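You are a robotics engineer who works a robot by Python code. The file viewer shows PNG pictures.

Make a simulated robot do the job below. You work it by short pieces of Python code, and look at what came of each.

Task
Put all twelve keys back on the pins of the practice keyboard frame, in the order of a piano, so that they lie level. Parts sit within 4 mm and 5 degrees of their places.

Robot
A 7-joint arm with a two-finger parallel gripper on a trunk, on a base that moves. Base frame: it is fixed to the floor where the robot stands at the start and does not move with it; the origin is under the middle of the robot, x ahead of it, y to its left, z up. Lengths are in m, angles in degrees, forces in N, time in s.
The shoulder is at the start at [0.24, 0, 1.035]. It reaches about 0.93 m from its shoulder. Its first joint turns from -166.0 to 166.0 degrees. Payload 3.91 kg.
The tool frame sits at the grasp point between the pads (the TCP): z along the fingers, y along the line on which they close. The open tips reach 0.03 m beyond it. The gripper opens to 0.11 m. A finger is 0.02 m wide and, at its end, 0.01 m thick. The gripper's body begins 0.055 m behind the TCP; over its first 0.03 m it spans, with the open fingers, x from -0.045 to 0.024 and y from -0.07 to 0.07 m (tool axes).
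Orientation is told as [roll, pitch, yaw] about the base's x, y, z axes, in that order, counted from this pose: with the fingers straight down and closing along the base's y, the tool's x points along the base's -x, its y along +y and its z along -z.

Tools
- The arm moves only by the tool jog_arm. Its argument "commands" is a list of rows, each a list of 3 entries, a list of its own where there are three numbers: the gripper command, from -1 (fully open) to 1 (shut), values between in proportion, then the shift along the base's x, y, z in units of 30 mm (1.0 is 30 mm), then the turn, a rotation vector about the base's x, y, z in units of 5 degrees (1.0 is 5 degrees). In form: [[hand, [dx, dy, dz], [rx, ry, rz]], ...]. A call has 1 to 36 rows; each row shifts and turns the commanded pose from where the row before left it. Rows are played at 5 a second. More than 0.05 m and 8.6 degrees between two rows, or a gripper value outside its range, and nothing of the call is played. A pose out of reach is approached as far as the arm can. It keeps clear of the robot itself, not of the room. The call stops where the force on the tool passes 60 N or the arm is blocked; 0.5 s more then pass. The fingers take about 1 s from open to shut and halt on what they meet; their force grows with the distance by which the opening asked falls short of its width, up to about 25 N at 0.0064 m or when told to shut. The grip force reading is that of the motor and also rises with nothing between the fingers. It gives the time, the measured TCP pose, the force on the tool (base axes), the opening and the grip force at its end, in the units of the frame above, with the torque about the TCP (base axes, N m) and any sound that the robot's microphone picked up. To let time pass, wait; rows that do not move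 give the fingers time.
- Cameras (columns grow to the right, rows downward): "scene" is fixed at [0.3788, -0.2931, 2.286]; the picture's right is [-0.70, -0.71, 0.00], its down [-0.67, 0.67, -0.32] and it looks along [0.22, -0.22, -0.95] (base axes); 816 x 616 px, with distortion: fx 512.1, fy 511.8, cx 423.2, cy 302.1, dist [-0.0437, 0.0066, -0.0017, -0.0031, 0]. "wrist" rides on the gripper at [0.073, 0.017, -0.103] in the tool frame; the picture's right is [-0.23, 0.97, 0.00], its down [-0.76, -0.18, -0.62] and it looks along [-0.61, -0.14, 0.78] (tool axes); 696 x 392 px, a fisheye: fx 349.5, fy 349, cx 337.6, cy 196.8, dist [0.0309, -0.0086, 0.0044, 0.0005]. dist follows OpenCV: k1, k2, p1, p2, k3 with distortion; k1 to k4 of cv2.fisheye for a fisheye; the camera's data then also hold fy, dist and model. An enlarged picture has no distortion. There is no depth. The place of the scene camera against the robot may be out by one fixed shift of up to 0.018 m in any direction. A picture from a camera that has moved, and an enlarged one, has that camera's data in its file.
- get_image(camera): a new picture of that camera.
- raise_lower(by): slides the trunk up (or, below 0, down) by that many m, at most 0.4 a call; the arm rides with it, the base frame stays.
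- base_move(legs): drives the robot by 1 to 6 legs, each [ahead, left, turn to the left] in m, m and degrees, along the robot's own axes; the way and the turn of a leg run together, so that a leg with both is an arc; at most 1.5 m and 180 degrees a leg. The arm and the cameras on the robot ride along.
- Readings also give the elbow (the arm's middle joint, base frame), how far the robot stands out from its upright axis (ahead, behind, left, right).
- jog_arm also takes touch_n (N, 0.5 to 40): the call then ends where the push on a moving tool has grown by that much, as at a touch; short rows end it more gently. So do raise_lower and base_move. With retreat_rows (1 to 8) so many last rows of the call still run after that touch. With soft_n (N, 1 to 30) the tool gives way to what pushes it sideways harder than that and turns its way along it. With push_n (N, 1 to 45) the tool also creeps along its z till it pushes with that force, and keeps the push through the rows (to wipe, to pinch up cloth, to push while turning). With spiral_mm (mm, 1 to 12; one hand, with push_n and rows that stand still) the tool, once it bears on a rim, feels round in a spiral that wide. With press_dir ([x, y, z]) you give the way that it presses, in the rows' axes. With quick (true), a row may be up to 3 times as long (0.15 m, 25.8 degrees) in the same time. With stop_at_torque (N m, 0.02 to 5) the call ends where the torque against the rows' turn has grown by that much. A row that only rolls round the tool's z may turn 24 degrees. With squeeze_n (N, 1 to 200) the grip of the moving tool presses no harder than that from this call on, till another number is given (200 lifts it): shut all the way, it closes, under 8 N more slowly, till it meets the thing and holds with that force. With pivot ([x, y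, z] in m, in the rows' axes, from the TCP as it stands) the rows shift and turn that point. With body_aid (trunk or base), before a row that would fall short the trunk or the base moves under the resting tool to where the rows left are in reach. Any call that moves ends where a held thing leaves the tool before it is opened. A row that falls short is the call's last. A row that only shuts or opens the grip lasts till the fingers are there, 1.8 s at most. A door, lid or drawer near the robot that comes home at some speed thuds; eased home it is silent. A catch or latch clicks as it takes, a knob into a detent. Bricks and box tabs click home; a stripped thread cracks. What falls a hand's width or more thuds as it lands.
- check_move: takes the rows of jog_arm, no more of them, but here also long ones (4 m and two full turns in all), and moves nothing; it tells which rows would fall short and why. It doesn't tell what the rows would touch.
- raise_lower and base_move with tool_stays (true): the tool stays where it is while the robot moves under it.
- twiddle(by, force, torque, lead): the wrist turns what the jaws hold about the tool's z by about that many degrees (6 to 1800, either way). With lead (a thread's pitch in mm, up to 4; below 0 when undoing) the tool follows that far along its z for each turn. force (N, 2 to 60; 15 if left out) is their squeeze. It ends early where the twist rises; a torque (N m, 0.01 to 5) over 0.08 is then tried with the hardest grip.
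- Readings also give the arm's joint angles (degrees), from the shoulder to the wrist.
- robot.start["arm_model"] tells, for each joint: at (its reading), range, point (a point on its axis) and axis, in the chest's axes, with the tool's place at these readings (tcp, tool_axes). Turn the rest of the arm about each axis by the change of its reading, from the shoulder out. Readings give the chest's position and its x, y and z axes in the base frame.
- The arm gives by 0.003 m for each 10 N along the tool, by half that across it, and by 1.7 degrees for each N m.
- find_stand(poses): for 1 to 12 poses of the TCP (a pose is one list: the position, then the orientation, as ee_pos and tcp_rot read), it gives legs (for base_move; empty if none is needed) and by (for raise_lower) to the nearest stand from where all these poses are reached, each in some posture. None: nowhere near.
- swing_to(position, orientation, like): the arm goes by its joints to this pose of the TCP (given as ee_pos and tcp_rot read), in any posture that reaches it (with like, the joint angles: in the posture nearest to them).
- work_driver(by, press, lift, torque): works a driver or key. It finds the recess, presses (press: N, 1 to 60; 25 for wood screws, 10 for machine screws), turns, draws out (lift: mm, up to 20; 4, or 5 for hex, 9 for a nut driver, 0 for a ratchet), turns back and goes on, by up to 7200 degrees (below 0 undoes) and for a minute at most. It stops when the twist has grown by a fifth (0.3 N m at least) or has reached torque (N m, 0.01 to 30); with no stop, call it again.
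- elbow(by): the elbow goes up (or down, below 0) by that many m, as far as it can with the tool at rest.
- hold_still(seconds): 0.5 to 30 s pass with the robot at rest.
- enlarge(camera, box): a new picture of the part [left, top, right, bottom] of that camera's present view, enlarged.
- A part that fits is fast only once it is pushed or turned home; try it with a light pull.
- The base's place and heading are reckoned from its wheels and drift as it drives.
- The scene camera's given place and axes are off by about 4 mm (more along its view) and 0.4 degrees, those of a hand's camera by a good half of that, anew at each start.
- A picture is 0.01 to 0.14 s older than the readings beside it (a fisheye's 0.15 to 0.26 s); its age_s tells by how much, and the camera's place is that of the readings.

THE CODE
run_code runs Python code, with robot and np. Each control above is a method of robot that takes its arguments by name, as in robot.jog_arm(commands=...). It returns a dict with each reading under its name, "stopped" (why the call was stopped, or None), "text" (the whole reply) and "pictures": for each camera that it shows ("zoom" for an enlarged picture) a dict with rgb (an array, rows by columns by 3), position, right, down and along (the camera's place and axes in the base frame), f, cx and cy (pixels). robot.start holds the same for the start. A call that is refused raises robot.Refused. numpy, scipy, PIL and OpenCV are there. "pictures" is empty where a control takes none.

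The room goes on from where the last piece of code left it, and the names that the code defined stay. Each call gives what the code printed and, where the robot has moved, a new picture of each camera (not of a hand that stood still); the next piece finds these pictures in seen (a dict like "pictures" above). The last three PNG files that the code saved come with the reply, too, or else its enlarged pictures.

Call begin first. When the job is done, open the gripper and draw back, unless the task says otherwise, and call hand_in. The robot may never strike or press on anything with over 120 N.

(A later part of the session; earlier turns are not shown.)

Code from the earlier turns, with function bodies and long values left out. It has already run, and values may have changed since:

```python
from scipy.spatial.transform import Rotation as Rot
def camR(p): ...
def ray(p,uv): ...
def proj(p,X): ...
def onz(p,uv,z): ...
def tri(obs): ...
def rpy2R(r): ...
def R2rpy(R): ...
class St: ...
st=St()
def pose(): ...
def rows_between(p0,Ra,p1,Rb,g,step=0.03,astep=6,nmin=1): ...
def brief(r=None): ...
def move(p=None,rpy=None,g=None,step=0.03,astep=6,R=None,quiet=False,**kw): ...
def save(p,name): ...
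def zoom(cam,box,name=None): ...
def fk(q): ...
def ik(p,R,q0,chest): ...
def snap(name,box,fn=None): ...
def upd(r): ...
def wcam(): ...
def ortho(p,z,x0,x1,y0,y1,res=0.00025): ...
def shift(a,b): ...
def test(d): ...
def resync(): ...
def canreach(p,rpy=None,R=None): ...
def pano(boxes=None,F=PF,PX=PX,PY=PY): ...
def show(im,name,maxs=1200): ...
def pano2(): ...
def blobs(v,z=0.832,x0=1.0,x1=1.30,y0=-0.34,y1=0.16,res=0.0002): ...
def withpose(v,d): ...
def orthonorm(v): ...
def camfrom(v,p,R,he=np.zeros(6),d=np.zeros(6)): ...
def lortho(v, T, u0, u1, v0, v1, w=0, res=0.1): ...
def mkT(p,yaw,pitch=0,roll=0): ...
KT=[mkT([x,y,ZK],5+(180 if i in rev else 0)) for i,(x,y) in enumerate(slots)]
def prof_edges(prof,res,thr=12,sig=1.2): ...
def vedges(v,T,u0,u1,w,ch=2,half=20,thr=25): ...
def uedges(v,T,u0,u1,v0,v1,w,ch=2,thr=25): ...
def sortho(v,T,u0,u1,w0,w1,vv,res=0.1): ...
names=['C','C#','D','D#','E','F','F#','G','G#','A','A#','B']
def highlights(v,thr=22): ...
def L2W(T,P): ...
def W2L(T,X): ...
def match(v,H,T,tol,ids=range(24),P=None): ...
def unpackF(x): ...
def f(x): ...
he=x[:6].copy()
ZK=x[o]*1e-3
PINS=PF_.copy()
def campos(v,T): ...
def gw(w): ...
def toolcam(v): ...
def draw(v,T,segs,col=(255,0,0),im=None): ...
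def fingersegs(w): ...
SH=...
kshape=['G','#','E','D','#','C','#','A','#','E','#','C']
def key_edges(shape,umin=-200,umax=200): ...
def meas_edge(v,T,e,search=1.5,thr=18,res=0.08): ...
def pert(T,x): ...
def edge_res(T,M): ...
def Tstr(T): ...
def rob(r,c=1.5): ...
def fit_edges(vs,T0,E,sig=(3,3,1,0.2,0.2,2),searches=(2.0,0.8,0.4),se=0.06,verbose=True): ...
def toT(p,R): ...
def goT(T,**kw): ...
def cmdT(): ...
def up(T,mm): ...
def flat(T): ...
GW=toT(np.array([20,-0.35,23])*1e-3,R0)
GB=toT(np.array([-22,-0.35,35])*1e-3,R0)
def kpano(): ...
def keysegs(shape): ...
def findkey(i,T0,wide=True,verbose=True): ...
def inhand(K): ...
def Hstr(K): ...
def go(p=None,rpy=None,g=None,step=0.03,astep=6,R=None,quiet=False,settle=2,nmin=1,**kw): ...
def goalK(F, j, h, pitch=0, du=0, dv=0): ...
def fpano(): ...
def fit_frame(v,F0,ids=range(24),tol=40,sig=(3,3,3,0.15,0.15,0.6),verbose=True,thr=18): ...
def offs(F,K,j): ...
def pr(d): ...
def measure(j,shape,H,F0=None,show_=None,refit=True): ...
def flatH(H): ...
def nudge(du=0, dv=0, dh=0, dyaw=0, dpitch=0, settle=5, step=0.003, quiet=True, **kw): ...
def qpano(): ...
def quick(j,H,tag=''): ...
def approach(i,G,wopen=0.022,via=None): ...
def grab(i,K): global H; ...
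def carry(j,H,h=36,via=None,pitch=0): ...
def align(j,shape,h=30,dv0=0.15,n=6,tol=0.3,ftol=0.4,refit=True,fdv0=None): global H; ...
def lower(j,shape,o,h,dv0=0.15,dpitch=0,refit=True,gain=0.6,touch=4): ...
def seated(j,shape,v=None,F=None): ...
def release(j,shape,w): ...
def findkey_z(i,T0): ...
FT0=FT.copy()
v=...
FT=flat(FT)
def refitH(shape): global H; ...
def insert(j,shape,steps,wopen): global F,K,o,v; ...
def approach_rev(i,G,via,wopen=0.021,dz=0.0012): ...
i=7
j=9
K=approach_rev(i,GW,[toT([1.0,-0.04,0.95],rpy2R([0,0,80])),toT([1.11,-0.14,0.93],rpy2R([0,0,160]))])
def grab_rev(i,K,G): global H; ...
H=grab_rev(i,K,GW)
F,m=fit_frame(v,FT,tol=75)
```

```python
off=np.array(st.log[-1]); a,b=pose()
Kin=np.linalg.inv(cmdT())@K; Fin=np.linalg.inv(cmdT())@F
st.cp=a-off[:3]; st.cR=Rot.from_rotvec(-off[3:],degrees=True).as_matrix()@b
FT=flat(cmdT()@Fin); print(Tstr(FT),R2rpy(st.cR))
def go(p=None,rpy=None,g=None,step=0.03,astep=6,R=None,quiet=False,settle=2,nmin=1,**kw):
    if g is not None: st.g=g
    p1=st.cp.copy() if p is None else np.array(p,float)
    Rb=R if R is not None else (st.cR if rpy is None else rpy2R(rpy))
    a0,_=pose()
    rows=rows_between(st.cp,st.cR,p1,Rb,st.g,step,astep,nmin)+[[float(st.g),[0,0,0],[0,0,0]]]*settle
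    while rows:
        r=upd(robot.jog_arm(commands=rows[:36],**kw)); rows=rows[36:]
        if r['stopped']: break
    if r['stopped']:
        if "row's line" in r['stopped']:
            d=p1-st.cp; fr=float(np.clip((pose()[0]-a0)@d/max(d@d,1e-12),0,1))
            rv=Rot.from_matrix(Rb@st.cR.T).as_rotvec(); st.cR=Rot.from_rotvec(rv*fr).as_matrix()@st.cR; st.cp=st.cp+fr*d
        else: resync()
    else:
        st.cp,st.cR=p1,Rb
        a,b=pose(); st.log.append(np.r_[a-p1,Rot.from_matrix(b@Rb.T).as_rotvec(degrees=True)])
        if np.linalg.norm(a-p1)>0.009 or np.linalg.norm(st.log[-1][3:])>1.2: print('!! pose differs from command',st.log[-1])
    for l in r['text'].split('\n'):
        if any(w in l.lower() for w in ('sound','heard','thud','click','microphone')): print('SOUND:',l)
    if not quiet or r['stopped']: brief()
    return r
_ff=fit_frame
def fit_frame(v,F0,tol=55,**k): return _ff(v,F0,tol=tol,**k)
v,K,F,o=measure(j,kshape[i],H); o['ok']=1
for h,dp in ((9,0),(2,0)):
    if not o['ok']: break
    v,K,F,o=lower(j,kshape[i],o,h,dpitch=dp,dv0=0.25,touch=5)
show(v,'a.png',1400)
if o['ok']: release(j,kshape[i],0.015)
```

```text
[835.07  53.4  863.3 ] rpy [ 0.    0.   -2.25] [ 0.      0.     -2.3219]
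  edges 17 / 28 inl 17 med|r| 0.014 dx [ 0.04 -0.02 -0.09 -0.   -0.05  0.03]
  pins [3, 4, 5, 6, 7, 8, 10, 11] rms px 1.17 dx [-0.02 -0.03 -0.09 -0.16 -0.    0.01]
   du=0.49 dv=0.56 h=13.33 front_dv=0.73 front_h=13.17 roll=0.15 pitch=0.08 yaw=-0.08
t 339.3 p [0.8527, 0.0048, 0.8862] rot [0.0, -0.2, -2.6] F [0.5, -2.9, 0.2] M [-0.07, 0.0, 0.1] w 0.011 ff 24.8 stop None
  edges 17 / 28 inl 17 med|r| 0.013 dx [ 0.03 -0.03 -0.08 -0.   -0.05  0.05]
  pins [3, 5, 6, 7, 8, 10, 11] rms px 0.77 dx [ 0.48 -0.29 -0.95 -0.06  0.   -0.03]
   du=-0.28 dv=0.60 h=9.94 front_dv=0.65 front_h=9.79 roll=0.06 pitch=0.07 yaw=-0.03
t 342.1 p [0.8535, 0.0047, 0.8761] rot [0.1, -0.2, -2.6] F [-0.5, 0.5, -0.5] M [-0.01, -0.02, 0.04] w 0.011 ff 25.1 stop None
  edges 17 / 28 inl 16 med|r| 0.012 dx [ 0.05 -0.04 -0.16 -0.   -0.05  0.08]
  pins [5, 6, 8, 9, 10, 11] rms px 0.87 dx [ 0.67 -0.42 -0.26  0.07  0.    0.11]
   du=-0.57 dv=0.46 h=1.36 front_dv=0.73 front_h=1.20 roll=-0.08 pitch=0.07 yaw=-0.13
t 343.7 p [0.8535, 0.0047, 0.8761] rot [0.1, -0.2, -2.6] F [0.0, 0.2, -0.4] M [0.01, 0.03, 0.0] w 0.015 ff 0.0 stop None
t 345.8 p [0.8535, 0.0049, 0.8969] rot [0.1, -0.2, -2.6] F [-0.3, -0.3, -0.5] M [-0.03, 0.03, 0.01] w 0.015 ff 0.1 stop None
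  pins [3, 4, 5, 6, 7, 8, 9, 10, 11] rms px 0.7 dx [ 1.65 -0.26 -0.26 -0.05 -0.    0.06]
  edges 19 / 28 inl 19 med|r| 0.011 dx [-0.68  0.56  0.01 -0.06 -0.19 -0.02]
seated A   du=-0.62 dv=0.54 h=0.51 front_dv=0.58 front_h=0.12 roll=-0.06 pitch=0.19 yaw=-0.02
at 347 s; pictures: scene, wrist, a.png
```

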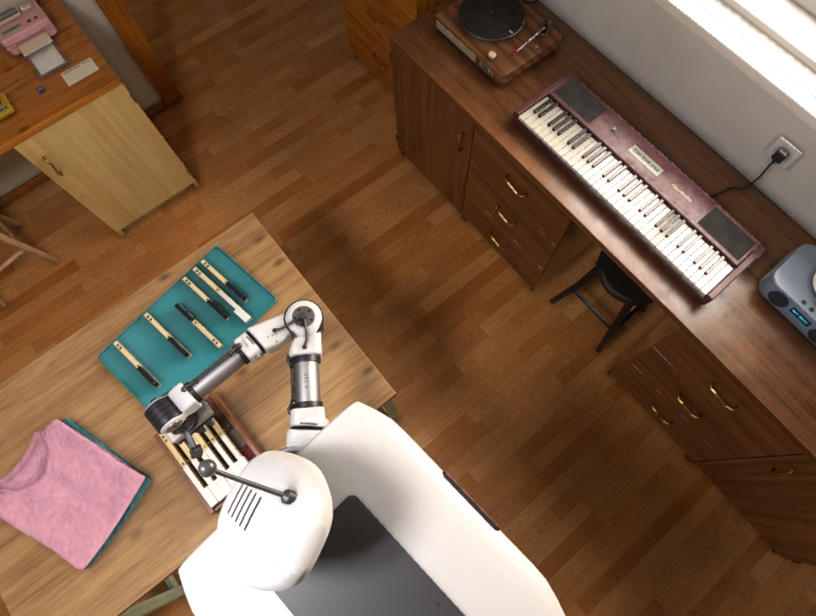

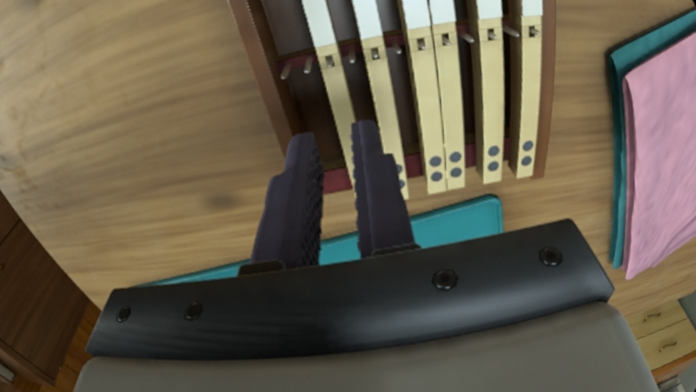

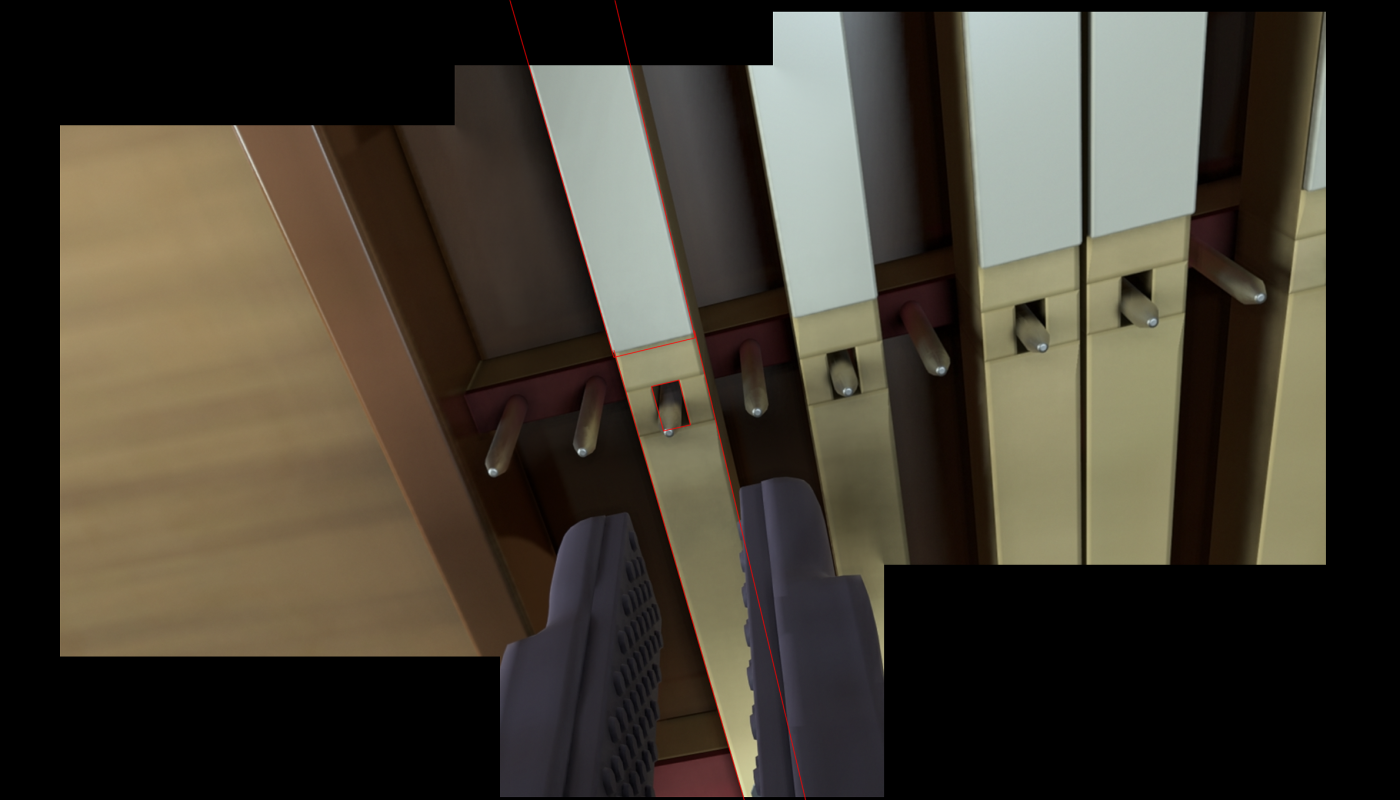

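```python
def findkey(i,T0,wide=True,verbose=True):
    v=kpano(); K,M=fit_edges([v],T0,key_edges(kshape[i],-70,45),searches=(6.5,3.5,2,0.8,0.4) if wide else (2,0.8,0.4),sig=(3,3,2,0.2,0.2,2),verbose=verbose)
    return v,K,M
KT0=[T.copy() for T in KT]
for T in KT: T[:3,3]+=np.array([-0.001,0.0,0.002])
i=9;j=11
K=approach(i,GW,via=[toT([1.05,-0.12,0.95],rpy2R([0,0,3]))])
```

```text
t 352.9 p [1.2154, -0.2386, 0.8623] rot [-0.2, -0.2, 4.7] F [0.2, -1.2, 0.0] M [0.03, -0.01, 0.01] w 0.0223 ff 0.1 stop None
[35.5, 82.1, -82.2, 50.5, 78.8, -90.9, 9.8]
  edges 18 / 28 inl 17 med|r| 0.028 dx [-2.04 -0.51 -0.18 -0.02 -0.06  0.1 ]
tcp in key [22.08  0.11 41.15] rpy [ 0.02  0.06 -0.1 ]
t 355.5 p [1.2114, -0.2394, 0.8445] rot [-0.2, -0.2, 4.7] F [1.0, -0.3, -0.3] M [-0.01, 0.01, -0.03] w 0.0223 ff 0.1 stop None
  edges 18 / 28 inl 17 med|r| 0.032 dx [ 0.8  -0.31 -0.45 -0.01 -0.07  0.08]
tcp in key [19.22 -0.08 23.43] rpy [ 0.01  0.07 -0.08]
at 356 s; pictures: scene, wrist, a.png
```

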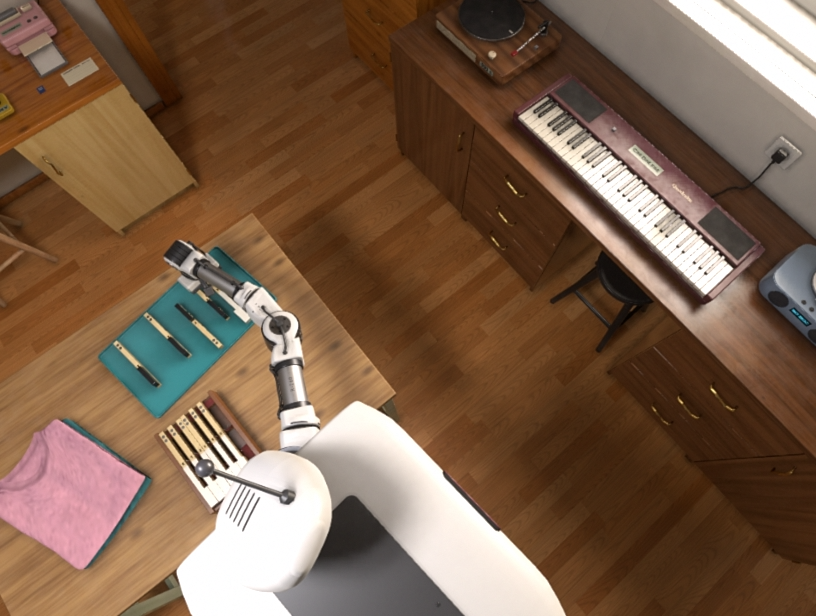

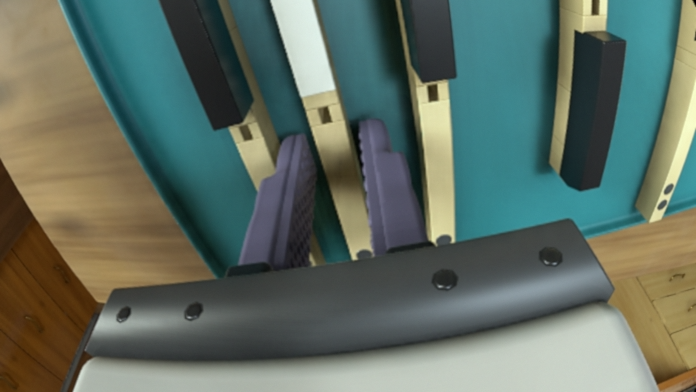

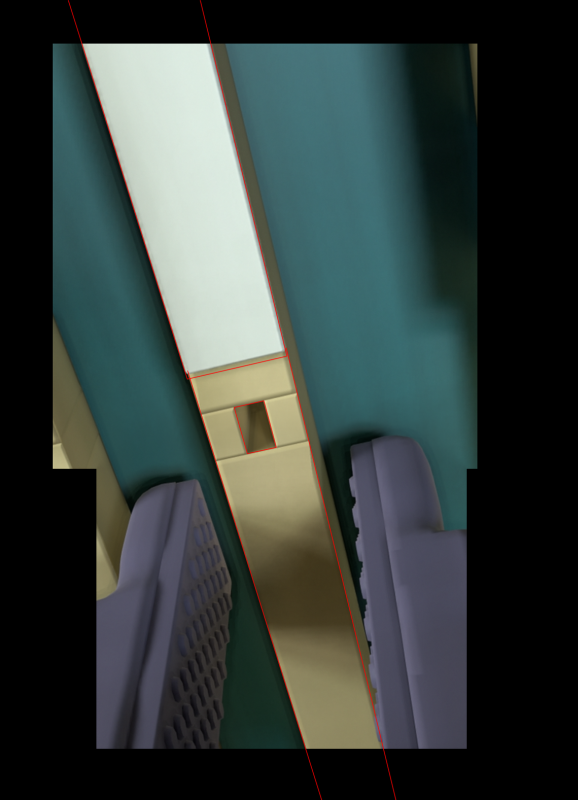

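```python
def insert(j,shape,steps,wopen):
    global o,v,K,F
    refitH(shape)
    v,K,F,o=align(j,shape,dv0=0.2)
    for h,dp in steps:
        if not o['ok']: break
        v,K,F,o=lower(j,shape,o,h,dpitch=dp,dv0=0.2,touch=5)
    show(v,'a.png',1400)
    if o['ok']: release(j,shape,wopen)
    else: print('HALTED')
H=grab(i,K); carry(j,H,via=[toT([1.05,-0.12,0.945],rpy2R([0,0,2]))])
insert(j,kshape[i],((22.5,0),(15,0),(10,0),(5.6,1.5)),0.0166)
```

```text
t 357.3 p [1.2114, -0.2394, 0.8445] rot [-0.2, -0.2, 4.7] F [-0.2, 0.4, -0.1] M [-0.02, 0.11, -0.01] w 0.0127 ff 24.6 stop None
t 359.0 p [1.2118, -0.241, 0.8547] rot [-0.2, -0.2, 4.7] F [0.1, 0.5, -0.2] M [-0.02, 0.01, 0.01] w 0.0127 ff 25.3 stop None
  edges 16 / 28 inl 16 med|r| 0.022 dx [-0.07  0.06  0.02 -0.01 -0.04  0.01]
tcp in key [19.31 -0.14 23.4 ] rpy [ 0.02  0.11 -0.09]
t 366.8 p [0.8505, -0.0226, 0.9121] rot [0.0, 0.0, -2.5] F [-0.3, -0.5, 0.5] M [-0.01, 0.01, -0.01] w 0.0127 ff 24.7 stop None
[51.8, 85.5, -88.6, 138.6, 88.1, -94.4, 89.2]
  edges 16 / 28 inl 16 med|r| 0.013 dx [ 0.03  0.03  0.08 -0.   -0.02 -0.04]
tcp in key [19.29 -0.16 23.31] rpy [ 0.02  0.13 -0.05]
  edges 16 / 28 inl 16 med|r| 0.014 dx [-0.    0.    0.01 -0.   -0.02  0.  ]
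  pins [4, 5, 6, 7, 8, 9, 10] rms px 0.62 dx [ 1.32 -0.8  -1.   -0.08  0.   -0.01]
   du=-1.27 dv=0.81 h=36.97 front_dv=0.87 front_h=36.91 roll=0.08 pitch=0.04 yaw=-0.03
  edges 16 / 28 inl 16 med|r| 0.014 dx [-0.    0.    0.   -0.   -0.02 -0.  ]
  pins [5, 6, 7, 8, 9, 10] rms px 0.45 dx [ 1.02 -0.22 -1.61  0.02  0.    0.03]
   du=0.25 dv=-0.37 h=30.74 front_dv=-0.21 front_h=30.66 roll=-0.02 pitch=0.03 yaw=-0.07
  edges 16 / 28 inl 16 med|r| 0.014 dx [-0.01  0.01  0.02 -0.   -0.02 -0.01]
  pins [5, 6, 7, 8, 9, 10] rms px 0.48 dx [ 1.6  -0.49 -2.19  0.01  0.    0.01]
   du=-0.48 dv=0.30 h=30.59 front_dv=0.43 front_h=30.52 roll=-0.02 pitch=0.04 yaw=-0.06
t 372.8 p [0.852, -0.0228, 0.8972] rot [0.0, 0.0, -2.5] F [0.3, 0.6, -1.4] M [0.0, 0.02, 0.0] w 0.0127 ff 25.1 stop None
  edges 16 / 28 inl 16 med|r| 0.013 dx [ 0.01 -0.   -0.04 -0.   -0.03 -0.01]
  pins [5, 6, 7, 8, 9, 10] rms px 0.67 dx [ 1.77 -0.43 -1.81  0.02  0.    0.04]
   du=-0.37 dv=0.24 h=22.09 front_dv=0.42 front_h=21.98 roll=-0.03 pitch=0.05 yaw=-0.09
t 375.6 p [0.8515, -0.0215, 0.8906] rot [-0.2, 0.1, -2.4] F [-1.0, -2.2, -0.4] M [-0.11, 0.03, 0.02] w 0.0127 ff 24.5 stop None
  edges 17 / 28 inl 17 med|r| 0.011 dx [ 0.04 -0.03 -0.09 -0.   -0.04  0.01]
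  pins [6, 7, 8, 9, 10, 11] rms px 1.35 dx [ 2.78 -0.68 -1.4   0.07 -0.   -0.11]
   du=-1.15 dv=0.45 h=14.59 front_dv=0.28 front_h=14.45 roll=-0.08 pitch=0.06 yaw=0.08
t 377.8 p [0.8537, -0.0224, 0.8854] rot [0.0, 0.1, -2.5] F [-0.2, 0.7, -1.2] M [0.02, -0.03, -0.01] w 0.0127 ff 24.6 stop None
  edges 17 / 28 inl 17 med|r| 0.009 dx [ 0.04 -0.02 -0.1  -0.   -0.05  0.01]
  pins [6, 7, 8, 9, 10] rms px 0.7 dx [ 1.66 -0.39 -0.56 -0.02  0.   -0.06]
   du=0.59 dv=0.04 h=9.05 front_dv=-0.02 front_h=8.91 roll=0.01 pitch=0.06 yaw=0.03
t 379.8 p [0.8517, -0.0221, 0.8822] rot [0.0, -1.5, -2.5] F [-1.2, -0.4, -0.7] M [-0.03, -0.02, 0.01] w 0.0127 ff 25.2 stop None
  edges 17 / 28 inl 17 med|r| 0.012 dx [ 0.03 -0.02 -0.04 -0.   -0.05  0.03]
  pins [6, 8, 10, 11] rms px 0.89 dx [ 2.03 -0.82 -0.8   0.02 -0.   -0.01]
   du=0.26 dv=0.55 h=5.95 front_dv=0.54 front_h=2.71 roll=-0.03 pitch=1.57 yaw=0.00
t 381.8 p [0.8517, -0.0221, 0.8822] rot [0.0, -1.5, -2.5] F [-0.3, 0.4, 0.3] M [0.02, 0.01, 0.01] w 0.0166 ff 0.0 stop None
t 383.9 p [0.8513, -0.022, 0.902] rot [0.0, -1.5, -2.5] F [-0.8, -0.1, 0.6] M [0.01, -0.05, 0.0] w 0.0166 ff 0.1 stop None
  pins [6, 7, 8, 9, 10] rms px 0.68 dx [ 1.47 -0.47 -0.47 -0.01  0.   -0.07]
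  edges 18 / 28 inl 17 med|r| 0.011 dx [ 0.42  0.68 -0.64 -0.03 -0.45  0.3 ]
seated B   du=0.56 dv=0.67 h=-0.14 front_dv=0.04 front_h=-1.07 roll=-0.03 pitch=0.45 yaw=0.30
at 385 s; pictures: scene, wrist, a.png
```

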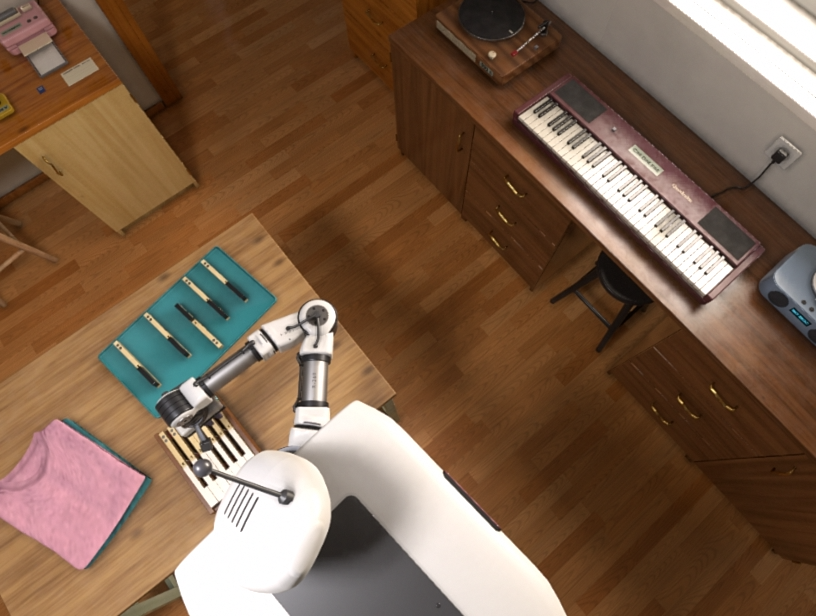

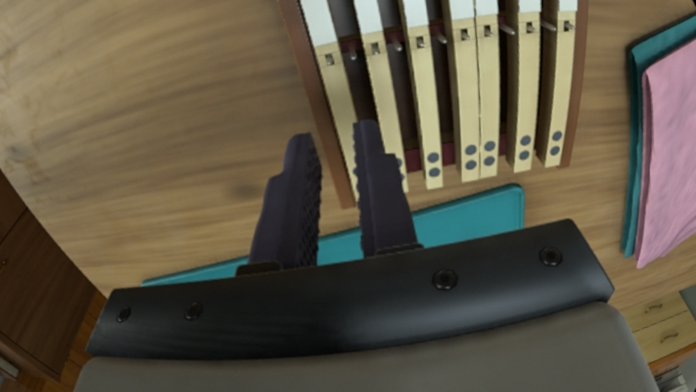

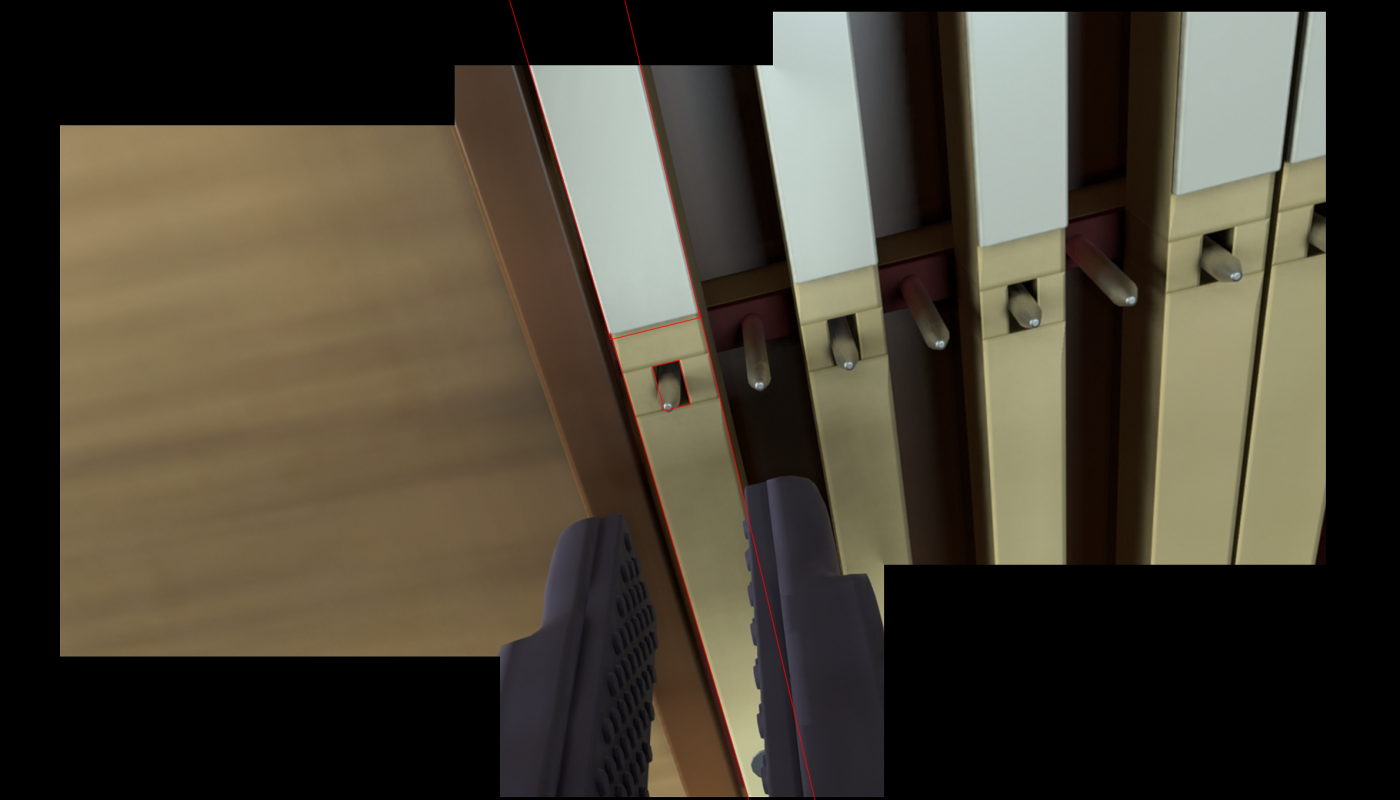

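```python
def key_edges_full(shape):
    hw=SH[shape][0]; E=key_edges(shape)
    for u in np.arange(76,105,10.): E+=[('v',hw,u,u+6,0,0,-1),('v',-hw,u,u+6,0,0,1)]
    return E
SV=[]
for p,o_ in (([0.84,0.0,0.96],[0,5,-2]),([0.84,0.07,0.96],[0,5,-2]),([0.80,0.07,0.97],[0,15,-2]),([0.81,0.0,0.97],[0,15,-2])):
    c=canreach(p,o_)
    if 'every' not in c: print(c); continue
    go(p,o_,g=-1,settle=5); v=pano2(); v=camfrom(v,*v['cmd'],he); F,m=fit_frame(v,FT,thr=14); SV.append((v,F))
ims=[lortho(v,F,-160,125,-100,100,-7,0.4) for v,F in SV]
show(np.hstack(ims),'a.png',2000)
```

```text
t 386.6 p [0.841, -0.001, 0.9594] rot [-0.1, 5.0, -2.1] F [0.3, 0.3, 0.9] M [-0.03, -0.02, 0.0] w 0.1099 ff 0.0 stop None
  pins [1, 2, 3, 4, 5, 6, 7, 8, 9, 10, 11, 22] rms px 0.49 dx [ 1.92  0.06 -1.52  0.02 -0.1  -0.  ]
t 388.3 p [0.8385, 0.0719, 0.9592] rot [-0.1, 5.0, -2.1] F [-0.4, -0.5, 0.3] M [-0.02, 0.0, 0.02] w 0.1099 ff 0.1 stop None
  pins [0, 1, 2, 3, 4, 5, 6, 7, 8, 9, 10, 18, 20, 22] rms px 0.42 dx [ 3.05 -1.73 -2.28  0.02 -0.17 -0.02]
t 389.8 p [0.799, 0.0728, 0.9695] rot [0.1, 15.0, -2.1] F [0.2, -0.3, -0.3] M [0.01, 0.0, -0.03] w 0.1099 ff 0.1 stop None
  pins [0, 1, 2, 3, 4, 5, 6, 7, 8, 9, 10, 13, 15, 18, 20, 22] rms px 0.63 dx [ 2.75 -1.62 -1.89  0.07 -0.14  0.02]
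t 391.5 p [0.8098, 0.0023, 0.9677] rot [0.1, 15.0, -2.1] F [0.8, -0.1, 1.3] M [0.02, 0.0, -0.03] w 0.1099 ff 0.1 stop None
  pins [4, 5, 6, 7, 8, 9, 10, 11, 13, 15, 18, 20, 22] rms px 0.81 dx [ 2.36 -1.83 -0.45  0.06 -0.15 -0.04]
at 392 s; pictures: scene, wrist, a.png
```

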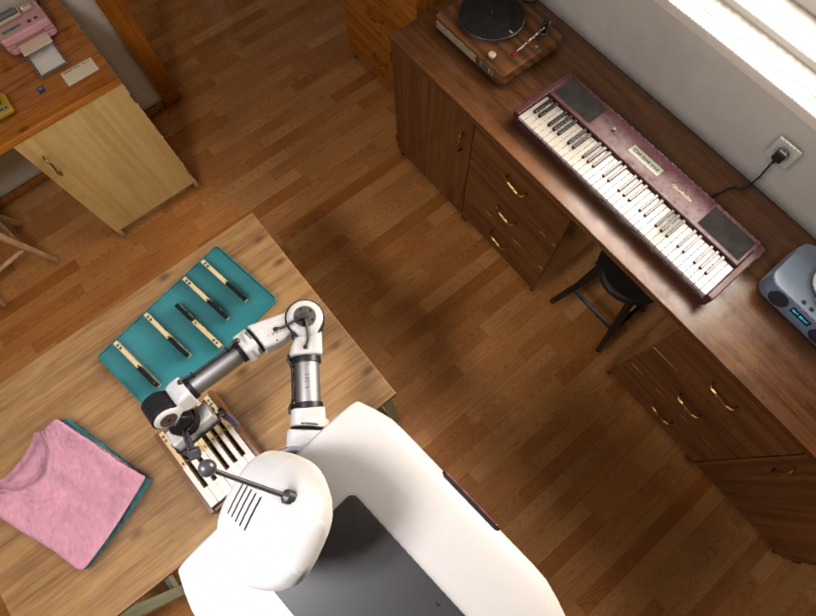

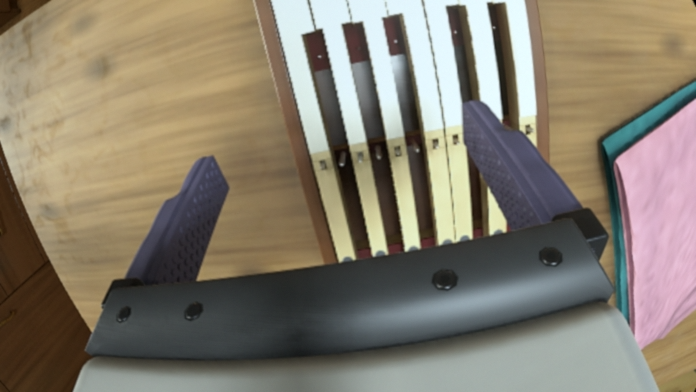

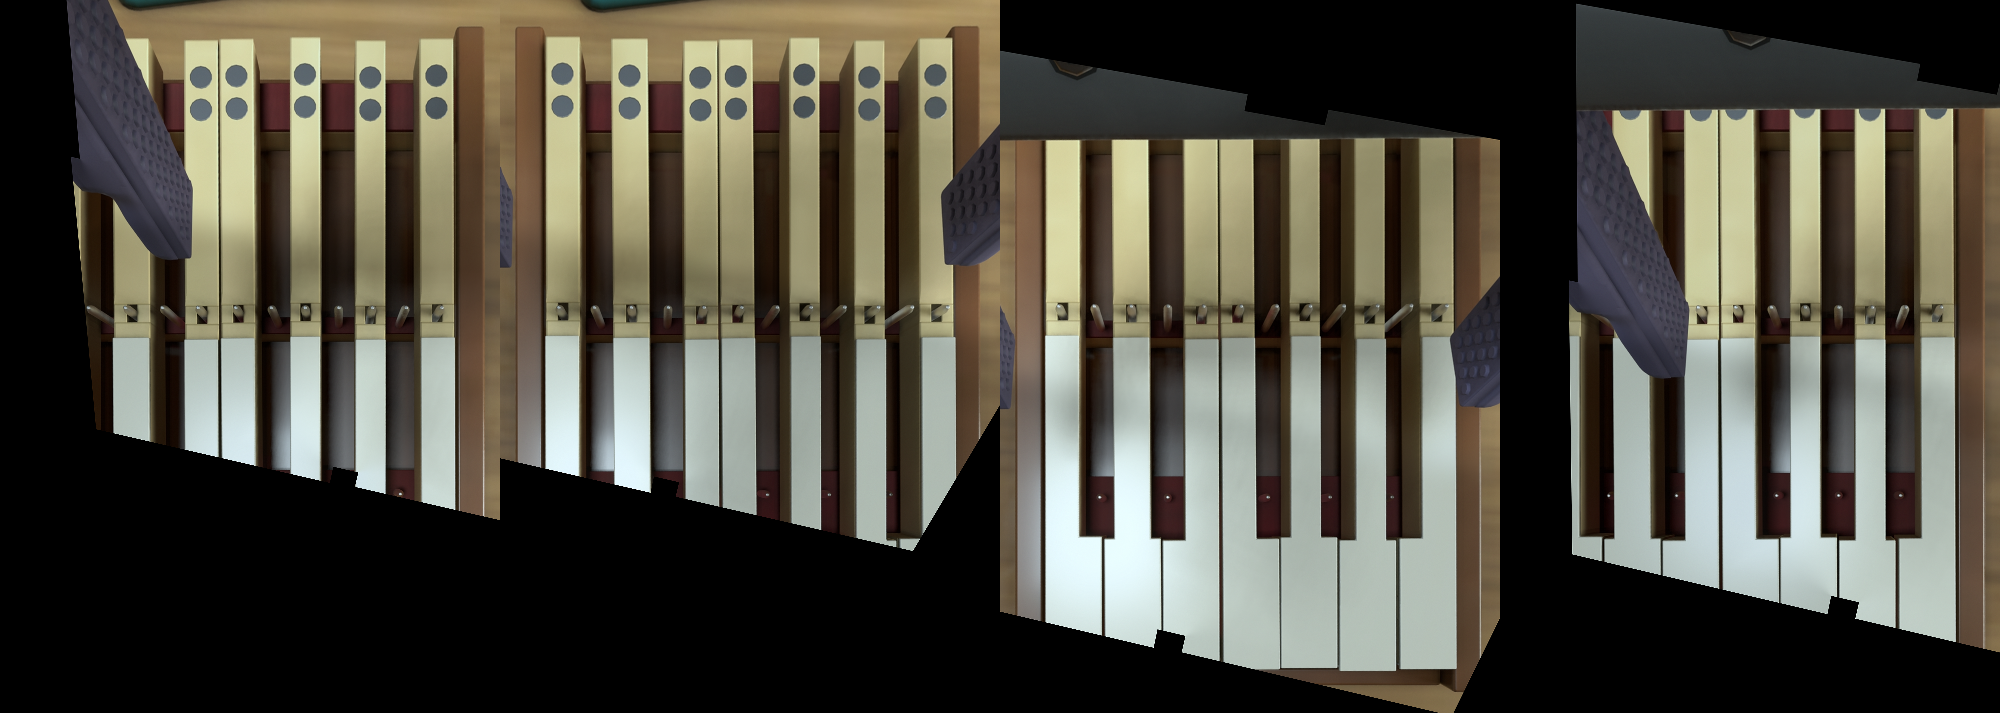

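```python
def moved(v,D):
    o=dict(v); o['position']=D[:3,:3]@v['position']+D[:3,3]
    for k in ('right','down','along'): o[k]=D[:3,:3]@v[k]
    return o
SVc=[moved(v,FT@np.linalg.inv(F)) for v,F in SV]
WK={}
for j_ in (0,2,4,5,7,9,11):
    K_,M=fit_edges(SVc,goalK(FT,j_,0.4),key_edges_full(names[j_]),searches=(1.2,0.7,0.4),sig=(2,1,0.5,0.05,0.1,0.5)); WK[j_]=np.linalg.inv(FT)@K_; print(names[j_],end=''); pr(offs(FT,K_,j_))
def gaps():
    G={}
    for j_ in (1,3,6,8,10):
        row=[]
        for u in (-86,0,110):
            l=L2W(WK[j_-1],[u,-SH[names[j_-1]][0],0])[0][1]*1e3-PINS[j_,1]; r_=L2W(WK[j_+1],[u,SH[names[j_+1]][0],0])[0][1]*1e3-PINS[j_,1]
            row.append((round((l+r_)/2,2),round((l-r_-12.5)/2,2)))
        G[j_]=row; print(names[j_],[(float(a),float(b)) for a,b in row])
    return G
GP=gaps()
for v in SVc[:2]:
    print([a for a,b in vedges(v,FT,100,106,-7.6,0,90,40)])
```

```text
edges 94 / 220 inl 93 med|r| 0.042 dx [ 1.07 -0.02 -0.78  0.04 -0.17  0.04]
C   du=1.12 dv=-0.01 h=-0.38 front_dv=-0.10 front_h=-0.74 roll=0.04 pitch=0.17 yaw=0.04
  edges 128 / 220 inl 97 med|r| 0.047 dx [ 0.19  0.5  -0.55  0.02 -0.24  0.38]
D   du=0.27 dv=0.51 h=-0.15 front_dv=-0.28 front_h=-0.66 roll=0.02 pitch=0.24 yaw=0.38
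  edges 155 / 220 inl 145 med|r| 0.045 dx [-0.49  0.6  -0.46  0.01 -0.27  0.22]
E   du=-0.40 dv=0.60 h=-0.06 front_dv=0.15 front_h=-0.63 roll=0.01 pitch=0.27 yaw=0.22
  edges 167 / 220 inl 164 med|r| 0.048 dx [ 0.02  0.57 -0.37  0.02 -0.25  0.43]
F   du=0.09 dv=0.57 h=0.03 front_dv=-0.32 front_h=-0.49 roll=0.02 pitch=0.25 yaw=0.43
  edges 170 / 220 inl 144 med|r| 0.072 dx [ 0.67  0.4  -0.46 -0.03 -0.13  0.13]
G   du=0.71 dv=0.39 h=-0.06 front_dv=0.13 front_h=-0.33 roll=-0.03 pitch=0.13 yaw=0.13
  edges 174 / 220 inl 152 med|r| 0.055 dx [-0.38  0.42 -0.42 -0.04 -0.15  0.01]
A   du=-0.33 dv=0.41 h=-0.02 front_dv=0.40 front_h=-0.32 roll=-0.04 pitch=0.15 yaw=0.01
  edges 172 / 220 inl 150 med|r| 0.043 dx [ 0.28  0.57 -0.26 -0.07 -0.06  0.19]
B   du=0.29 dv=0.55 h=0.14 front_dv=0.16 front_h=0.02 roll=-0.07 pitch=0.06 yaw=0.19
C# [(-0.1, 0.81), (0.22, 0.56), (0.63, 0.23)]
D# [(0.12, 0.68), (0.57, 0.8), (1.14, 0.96)]
F# [(0.04, 0.64), (0.46, 0.87), (1.0, 1.16)]
G# [(0.3, 0.7), (0.4, 0.79), (0.53, 0.91)]
A# [(0.34, 0.91), (0.48, 0.78), (0.67, 0.6)]
[72.03, 41.05, 13.15, 12.57, -1.06, -27.84, -54.02, -67.59, -81.25]
[82.08, 68.46, 41.16, 26.79, 13.24, 12.68, -0.92, -15.51, -27.66, -41.58, -53.78, -81.07]
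at 392 s; pictures: none, as the robot has not moved
```

```python
FT=flat(SV[1][1]); FT[:3,3]=np.mean([F[:3,3] for v,F in SV],0)
i=4;j=8
T0=flat(KT[i]); T0[:3,3]+=np.array([-0.001,-0.0005,0]); Tg=T0@GB
goT(up(Tg,60),g=gw(0.022),quiet=True); goT(up(Tg,16),step=0.015,settle=5)
v=kpano(); K,M=fit_edges([v],T0,key_edges_full('#'),searches=(4.5,2,0.8,0.4),sig=(3,3,0.5,0.1,0.1,1)); print(Hstr(K))
for m,r_ in zip(M,edge_res(K,M)): print(m[0],round(m[3]),round(r_,2))
vb=dict(v); vb['rgb']=(255*(v['rgb']/255.)**0.6).astype(np.uint8)
show(draw(vb,K,keysegs('#')),'a.png',1600)
```

```text
t 396.2 p [1.153, -0.0495, 0.8724] rot [0.0, 0.1, 4.8] F [0.6, 0.4, 0.7] M [0.02, -0.02, -0.01] w 0.0221 ff 0.1 stop None
  edges 8 / 23 inl 8 med|r| 0.012 dx [ 0.31  0.39 -0.27  0.    0.    0.02]
tcp in key [-22.31  -0.73  51.27] rpy [-0.   -0.   -0.02]
('v', 6.25, np.float64(6.0), np.float64(12.0), 0, 0, -1) 34 -0.06
('v', -6.25, np.float64(6.0), np.float64(12.0), 0, 0, 1) 140 0.04
('v', -6.25, np.float64(16.0), np.float64(22.0), 0, 0, 1) 149 0.02
('v', -6.25, np.float64(26.0), np.float64(32.0), 0, 0, 1) 156 0.01
('v', -6.25, np.float64(36.0), np.float64(42.0), 0, 0, 1) 174 -0.01
('v', 2.1, -2.3, 2.3, 0, 0, 1) 108 -0.01
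('v', -2.1, -2.3, 2.3, 0, 0, -1) 51 0.01
('u', 3.55, -1.2, 1.2, 0, 0, 1) 56 0.0
at 396 s; pictures: scene, wrist, a.png
```

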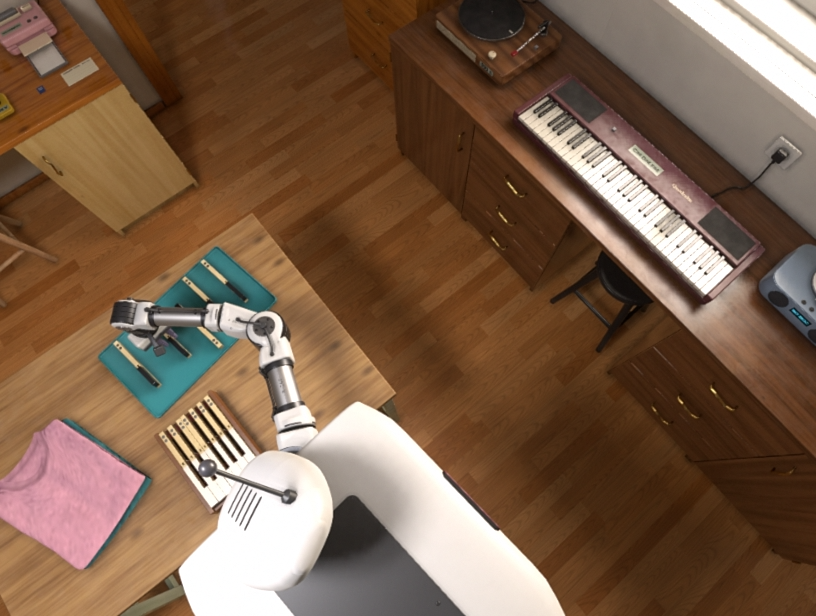

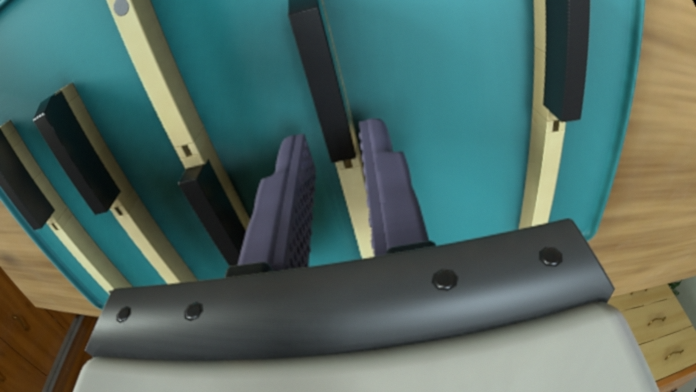

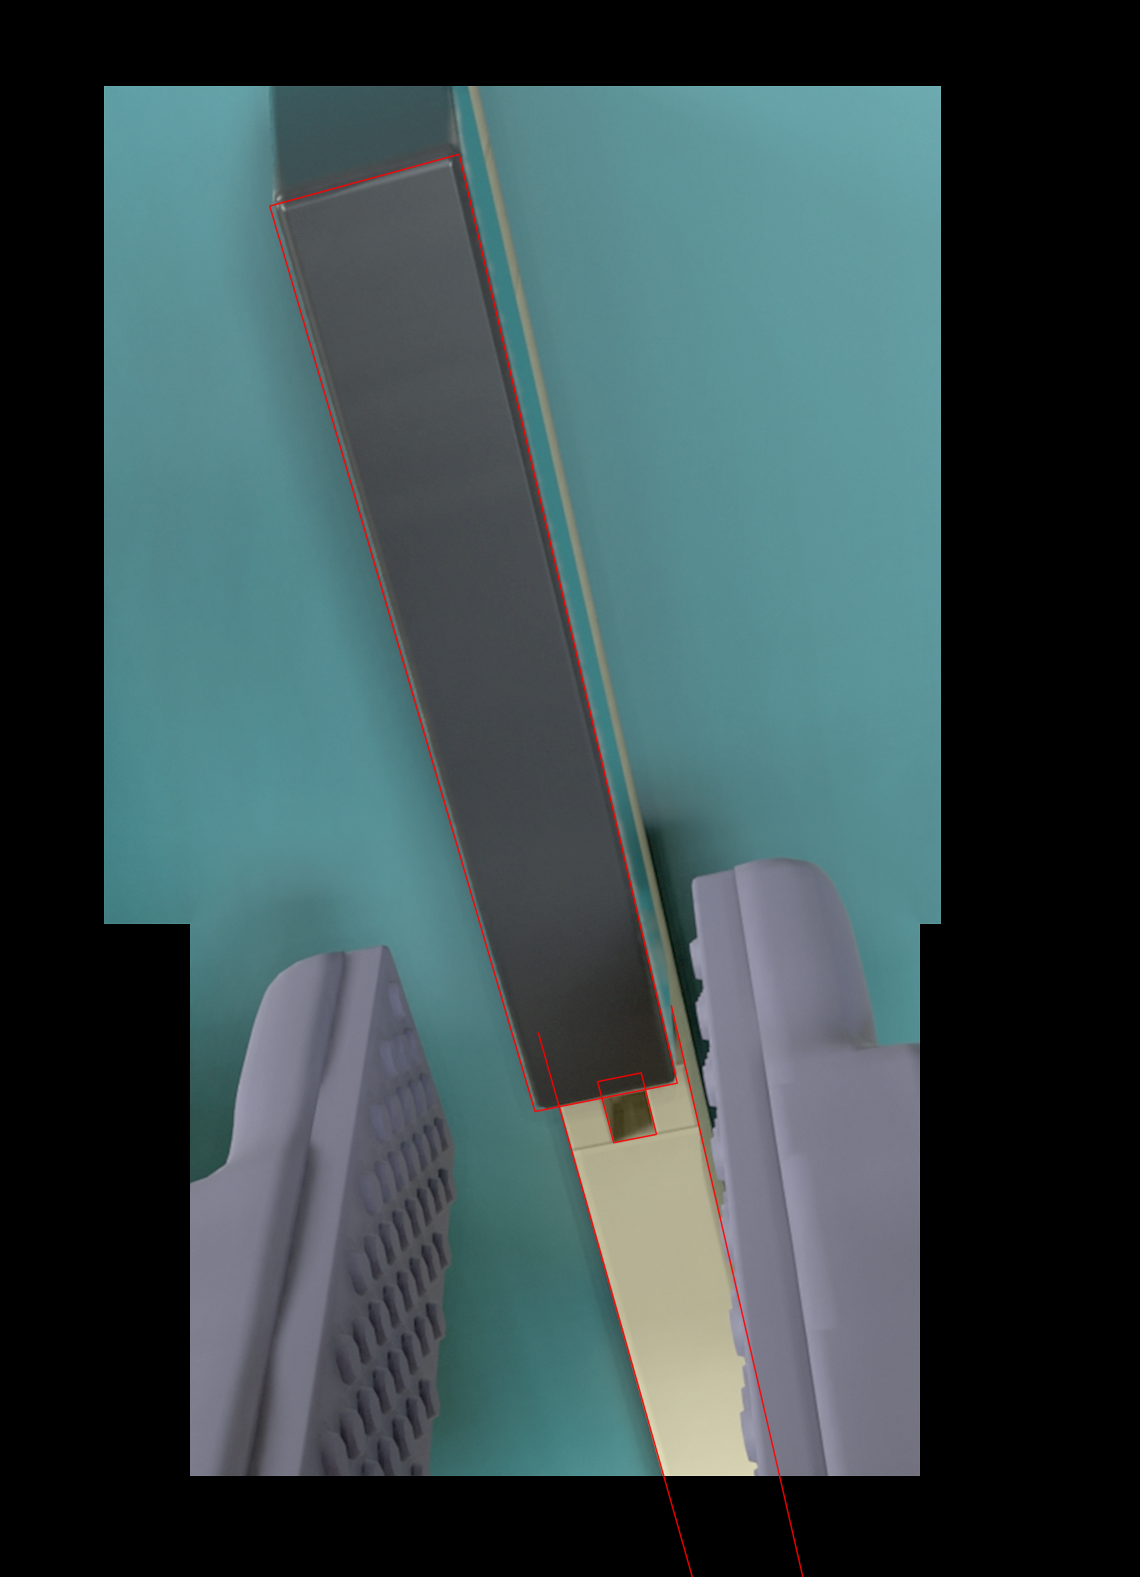

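```python
_me=meas_edge
def meas_edge(v,T,e,search=1.5,thr=18,res=0.08):
    if len(e)>7:
        if search>e[8]: return None
        return _me(v,T,e[:7],search,e[7],res)
    return _me(v,T,e,search,thr,res)
_ke=key_edges
def key_edges(shape,umin=-200,umax=200):
    if shape!='#': return _ke(shape,umin,umax)
    hw=6.25;E=[]
    for u in np.arange(5,60,7.): E+=[('v',-hw,u,u+6,0,0,1)]
    E+=[('v',hw,4,9,0,0,-1,18,1.0)]
    for u in np.arange(-84,-35,8.): E+=[('v',hw,u,u+6,-17.9,0,-1,10,9)]
    E+=[('v',2.1,0.6,2.8,0,0,1,18,2.1),('v',-2.1,0.6,2.8,0,0,-1,18,2.1),('u',3.55,-1.2,1.2,0,0,1,18,2.1)]
    E+=[('u',-10.45,-5,-3,14,0,1),('u',-10.45,3,4.5,14,0,1)]
    E+=[('u',-80.85,-4,0,14,0,1,3,1.0),('u',-80.85,0,4,14,0,1,3,1.0)]
    return E
def dump(K,M):
    for m,r_ in zip(M,edge_res(K,M)): print(tuple(float(x) if not isinstance(x,str) else x for x in m[0]),round(m[3]),round(r_,2))
def bright(v): vb=dict(v); vb['rgb']=(255*(v['rgb']/255.)**0.6).astype(np.uint8); return vb
K,M=fit_edges([v],T0,key_edges('#'),searches=(4.5,2,0.8,0.4),sig=(3,3,2,0.1,0.1,1)); print(Hstr(K)); dump(K,M)
r=goT(flat(K)@GB,step=0.003,settle=5,touch_n=5); assert not r['stopped']
v,K,M=findkey(i,flat(K),wide=False); print(Hstr(K)); dump(K,M)
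show(draw(bright(v),K,keysegs('#')),'a.png',1200)
```

```text
edges 20 / 23 inl 20 med|r| 0.02 dx [ 0.37  0.35 -0.52 -0.03 -0.05  0.01]
tcp in key [-22.32  -0.72  51.54] rpy [ 0.03  0.05 -0.01]
('v', -6.25, 5.0, 11.0, 0.0, 0.0, 1.0) 138 0.04
('v', -6.25, 12.0, 18.0, 0.0, 0.0, 1.0) 146 0.03
('v', -6.25, 19.0, 25.0, 0.0, 0.0, 1.0) 151 0.01
('v', -6.25, 26.0, 32.0, 0.0, 0.0, 1.0) 156 0.01
('v', -6.25, 33.0, 39.0, 0.0, 0.0, 1.0) 168 -0.01
('v', -6.25, 40.0, 46.0, 0.0, 0.0, 1.0) 179 -0.02
('v', 6.25, 4.0, 9.0, 0.0, 0.0, -1.0) 47 -0.09
('v', 6.25, -76.0, -70.0, -17.9, 0.0, -1.0) 42 0.02
('v', 6.25, -68.0, -62.0, -17.9, 0.0, -1.0) 44 0.02
('v', 6.25, -60.0, -54.0, -17.9, 0.0, -1.0) 44 0.0
('v', 6.25, -52.0, -46.0, -17.9, 0.0, -1.0) 45 -0.01
('v', 6.25, -44.0, -38.0, -17.9, 0.0, -1.0) 45 -0.02
('v', 6.25, -36.0, -30.0, -17.9, 0.0, -1.0) 40 -0.04
('v', 2.1, 0.6, 2.8, 0.0, 0.0, 1.0) 131 -0.0
('v', -2.1, 0.6, 2.8, 0.0, 0.0, -1.0) 75 0.03
('u', 3.55, -1.2, 1.2, 0.0, 0.0, 1.0) 56 0.11
('u', -10.45, -5.0, -3.0, 14.0, 0.0, 1.0) 63 0.01
('u', -10.45, 3.0, 4.5, 14.0, 0.0, 1.0) 77 -0.09
('u', -80.85, -4.0, 0.0, 14.0, 0.0, 1.0) 20 0.04
('u', -80.85, 0.0, 4.0, 14.0, 0.0, 1.0) 29 -0.06
t 398.6 p [1.1535, -0.0482, 0.8548] rot [0.0, 0.1, 4.8] F [0.2, -0.4, 0.0] M [-0.01, 0.0, 0.02] w 0.0221 ff 0.0 stop None
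  edges 17 / 23 inl 17 med|r| 0.016 dx [ 0.22 -0.78  0.8  -0.05 -0.2   0.03]
tcp in key [-22.09   0.41  34.28] rpy [ 0.05  0.2  -0.03]
('v', -6.25, 5.0, 11.0, 0.0, 0.0, 1.0) 153 0.03
('v', -6.25, 12.0, 18.0, 0.0, 0.0, 1.0) 166 0.02
('v', -6.25, 19.0, 25.0, 0.0, 0.0, 1.0) 171 0.01
('v', 6.25, 4.0, 9.0, 0.0, 0.0, -1.0) 45 -0.08
('v', 6.25, -76.0, -70.0, -17.9, 0.0, -1.0) 43 0.01
('v', 6.25, -68.0, -62.0, -17.9, 0.0, -1.0) 47 0.02
('v', 6.25, -60.0, -54.0, -17.9, 0.0, -1.0) 48 0.01
('v', 6.25, -52.0, -46.0, -17.9, 0.0, -1.0) 50 -0.0
('v', 6.25, -44.0, -38.0, -17.9, 0.0, -1.0) 51 -0.02
('v', 6.25, -36.0, -30.0, -17.9, 0.0, -1.0) 47 -0.03
('v', 2.1, 0.6, 2.8, 0.0, 0.0, 1.0) 110 -0.01
('v', -2.1, 0.6, 2.8, 0.0, 0.0, -1.0) 74 0.02
('u', 3.55, -1.2, 1.2, 0.0, 0.0, 1.0) 49 0.11
('u', -10.45, -5.0, -3.0, 14.0, 0.0, 1.0) 56 0.01
('u', -10.45, 3.0, 4.5, 14.0, 0.0, 1.0) 82 -0.09
('u', -80.85, -4.0, 0.0, 14.0, 0.0, 1.0) 17 0.04
('u', -80.85, 0.0, 4.0, 14.0, 0.0, 1.0) 26 -0.05
at 399 s; pictures: scene, wrist, a.png
```

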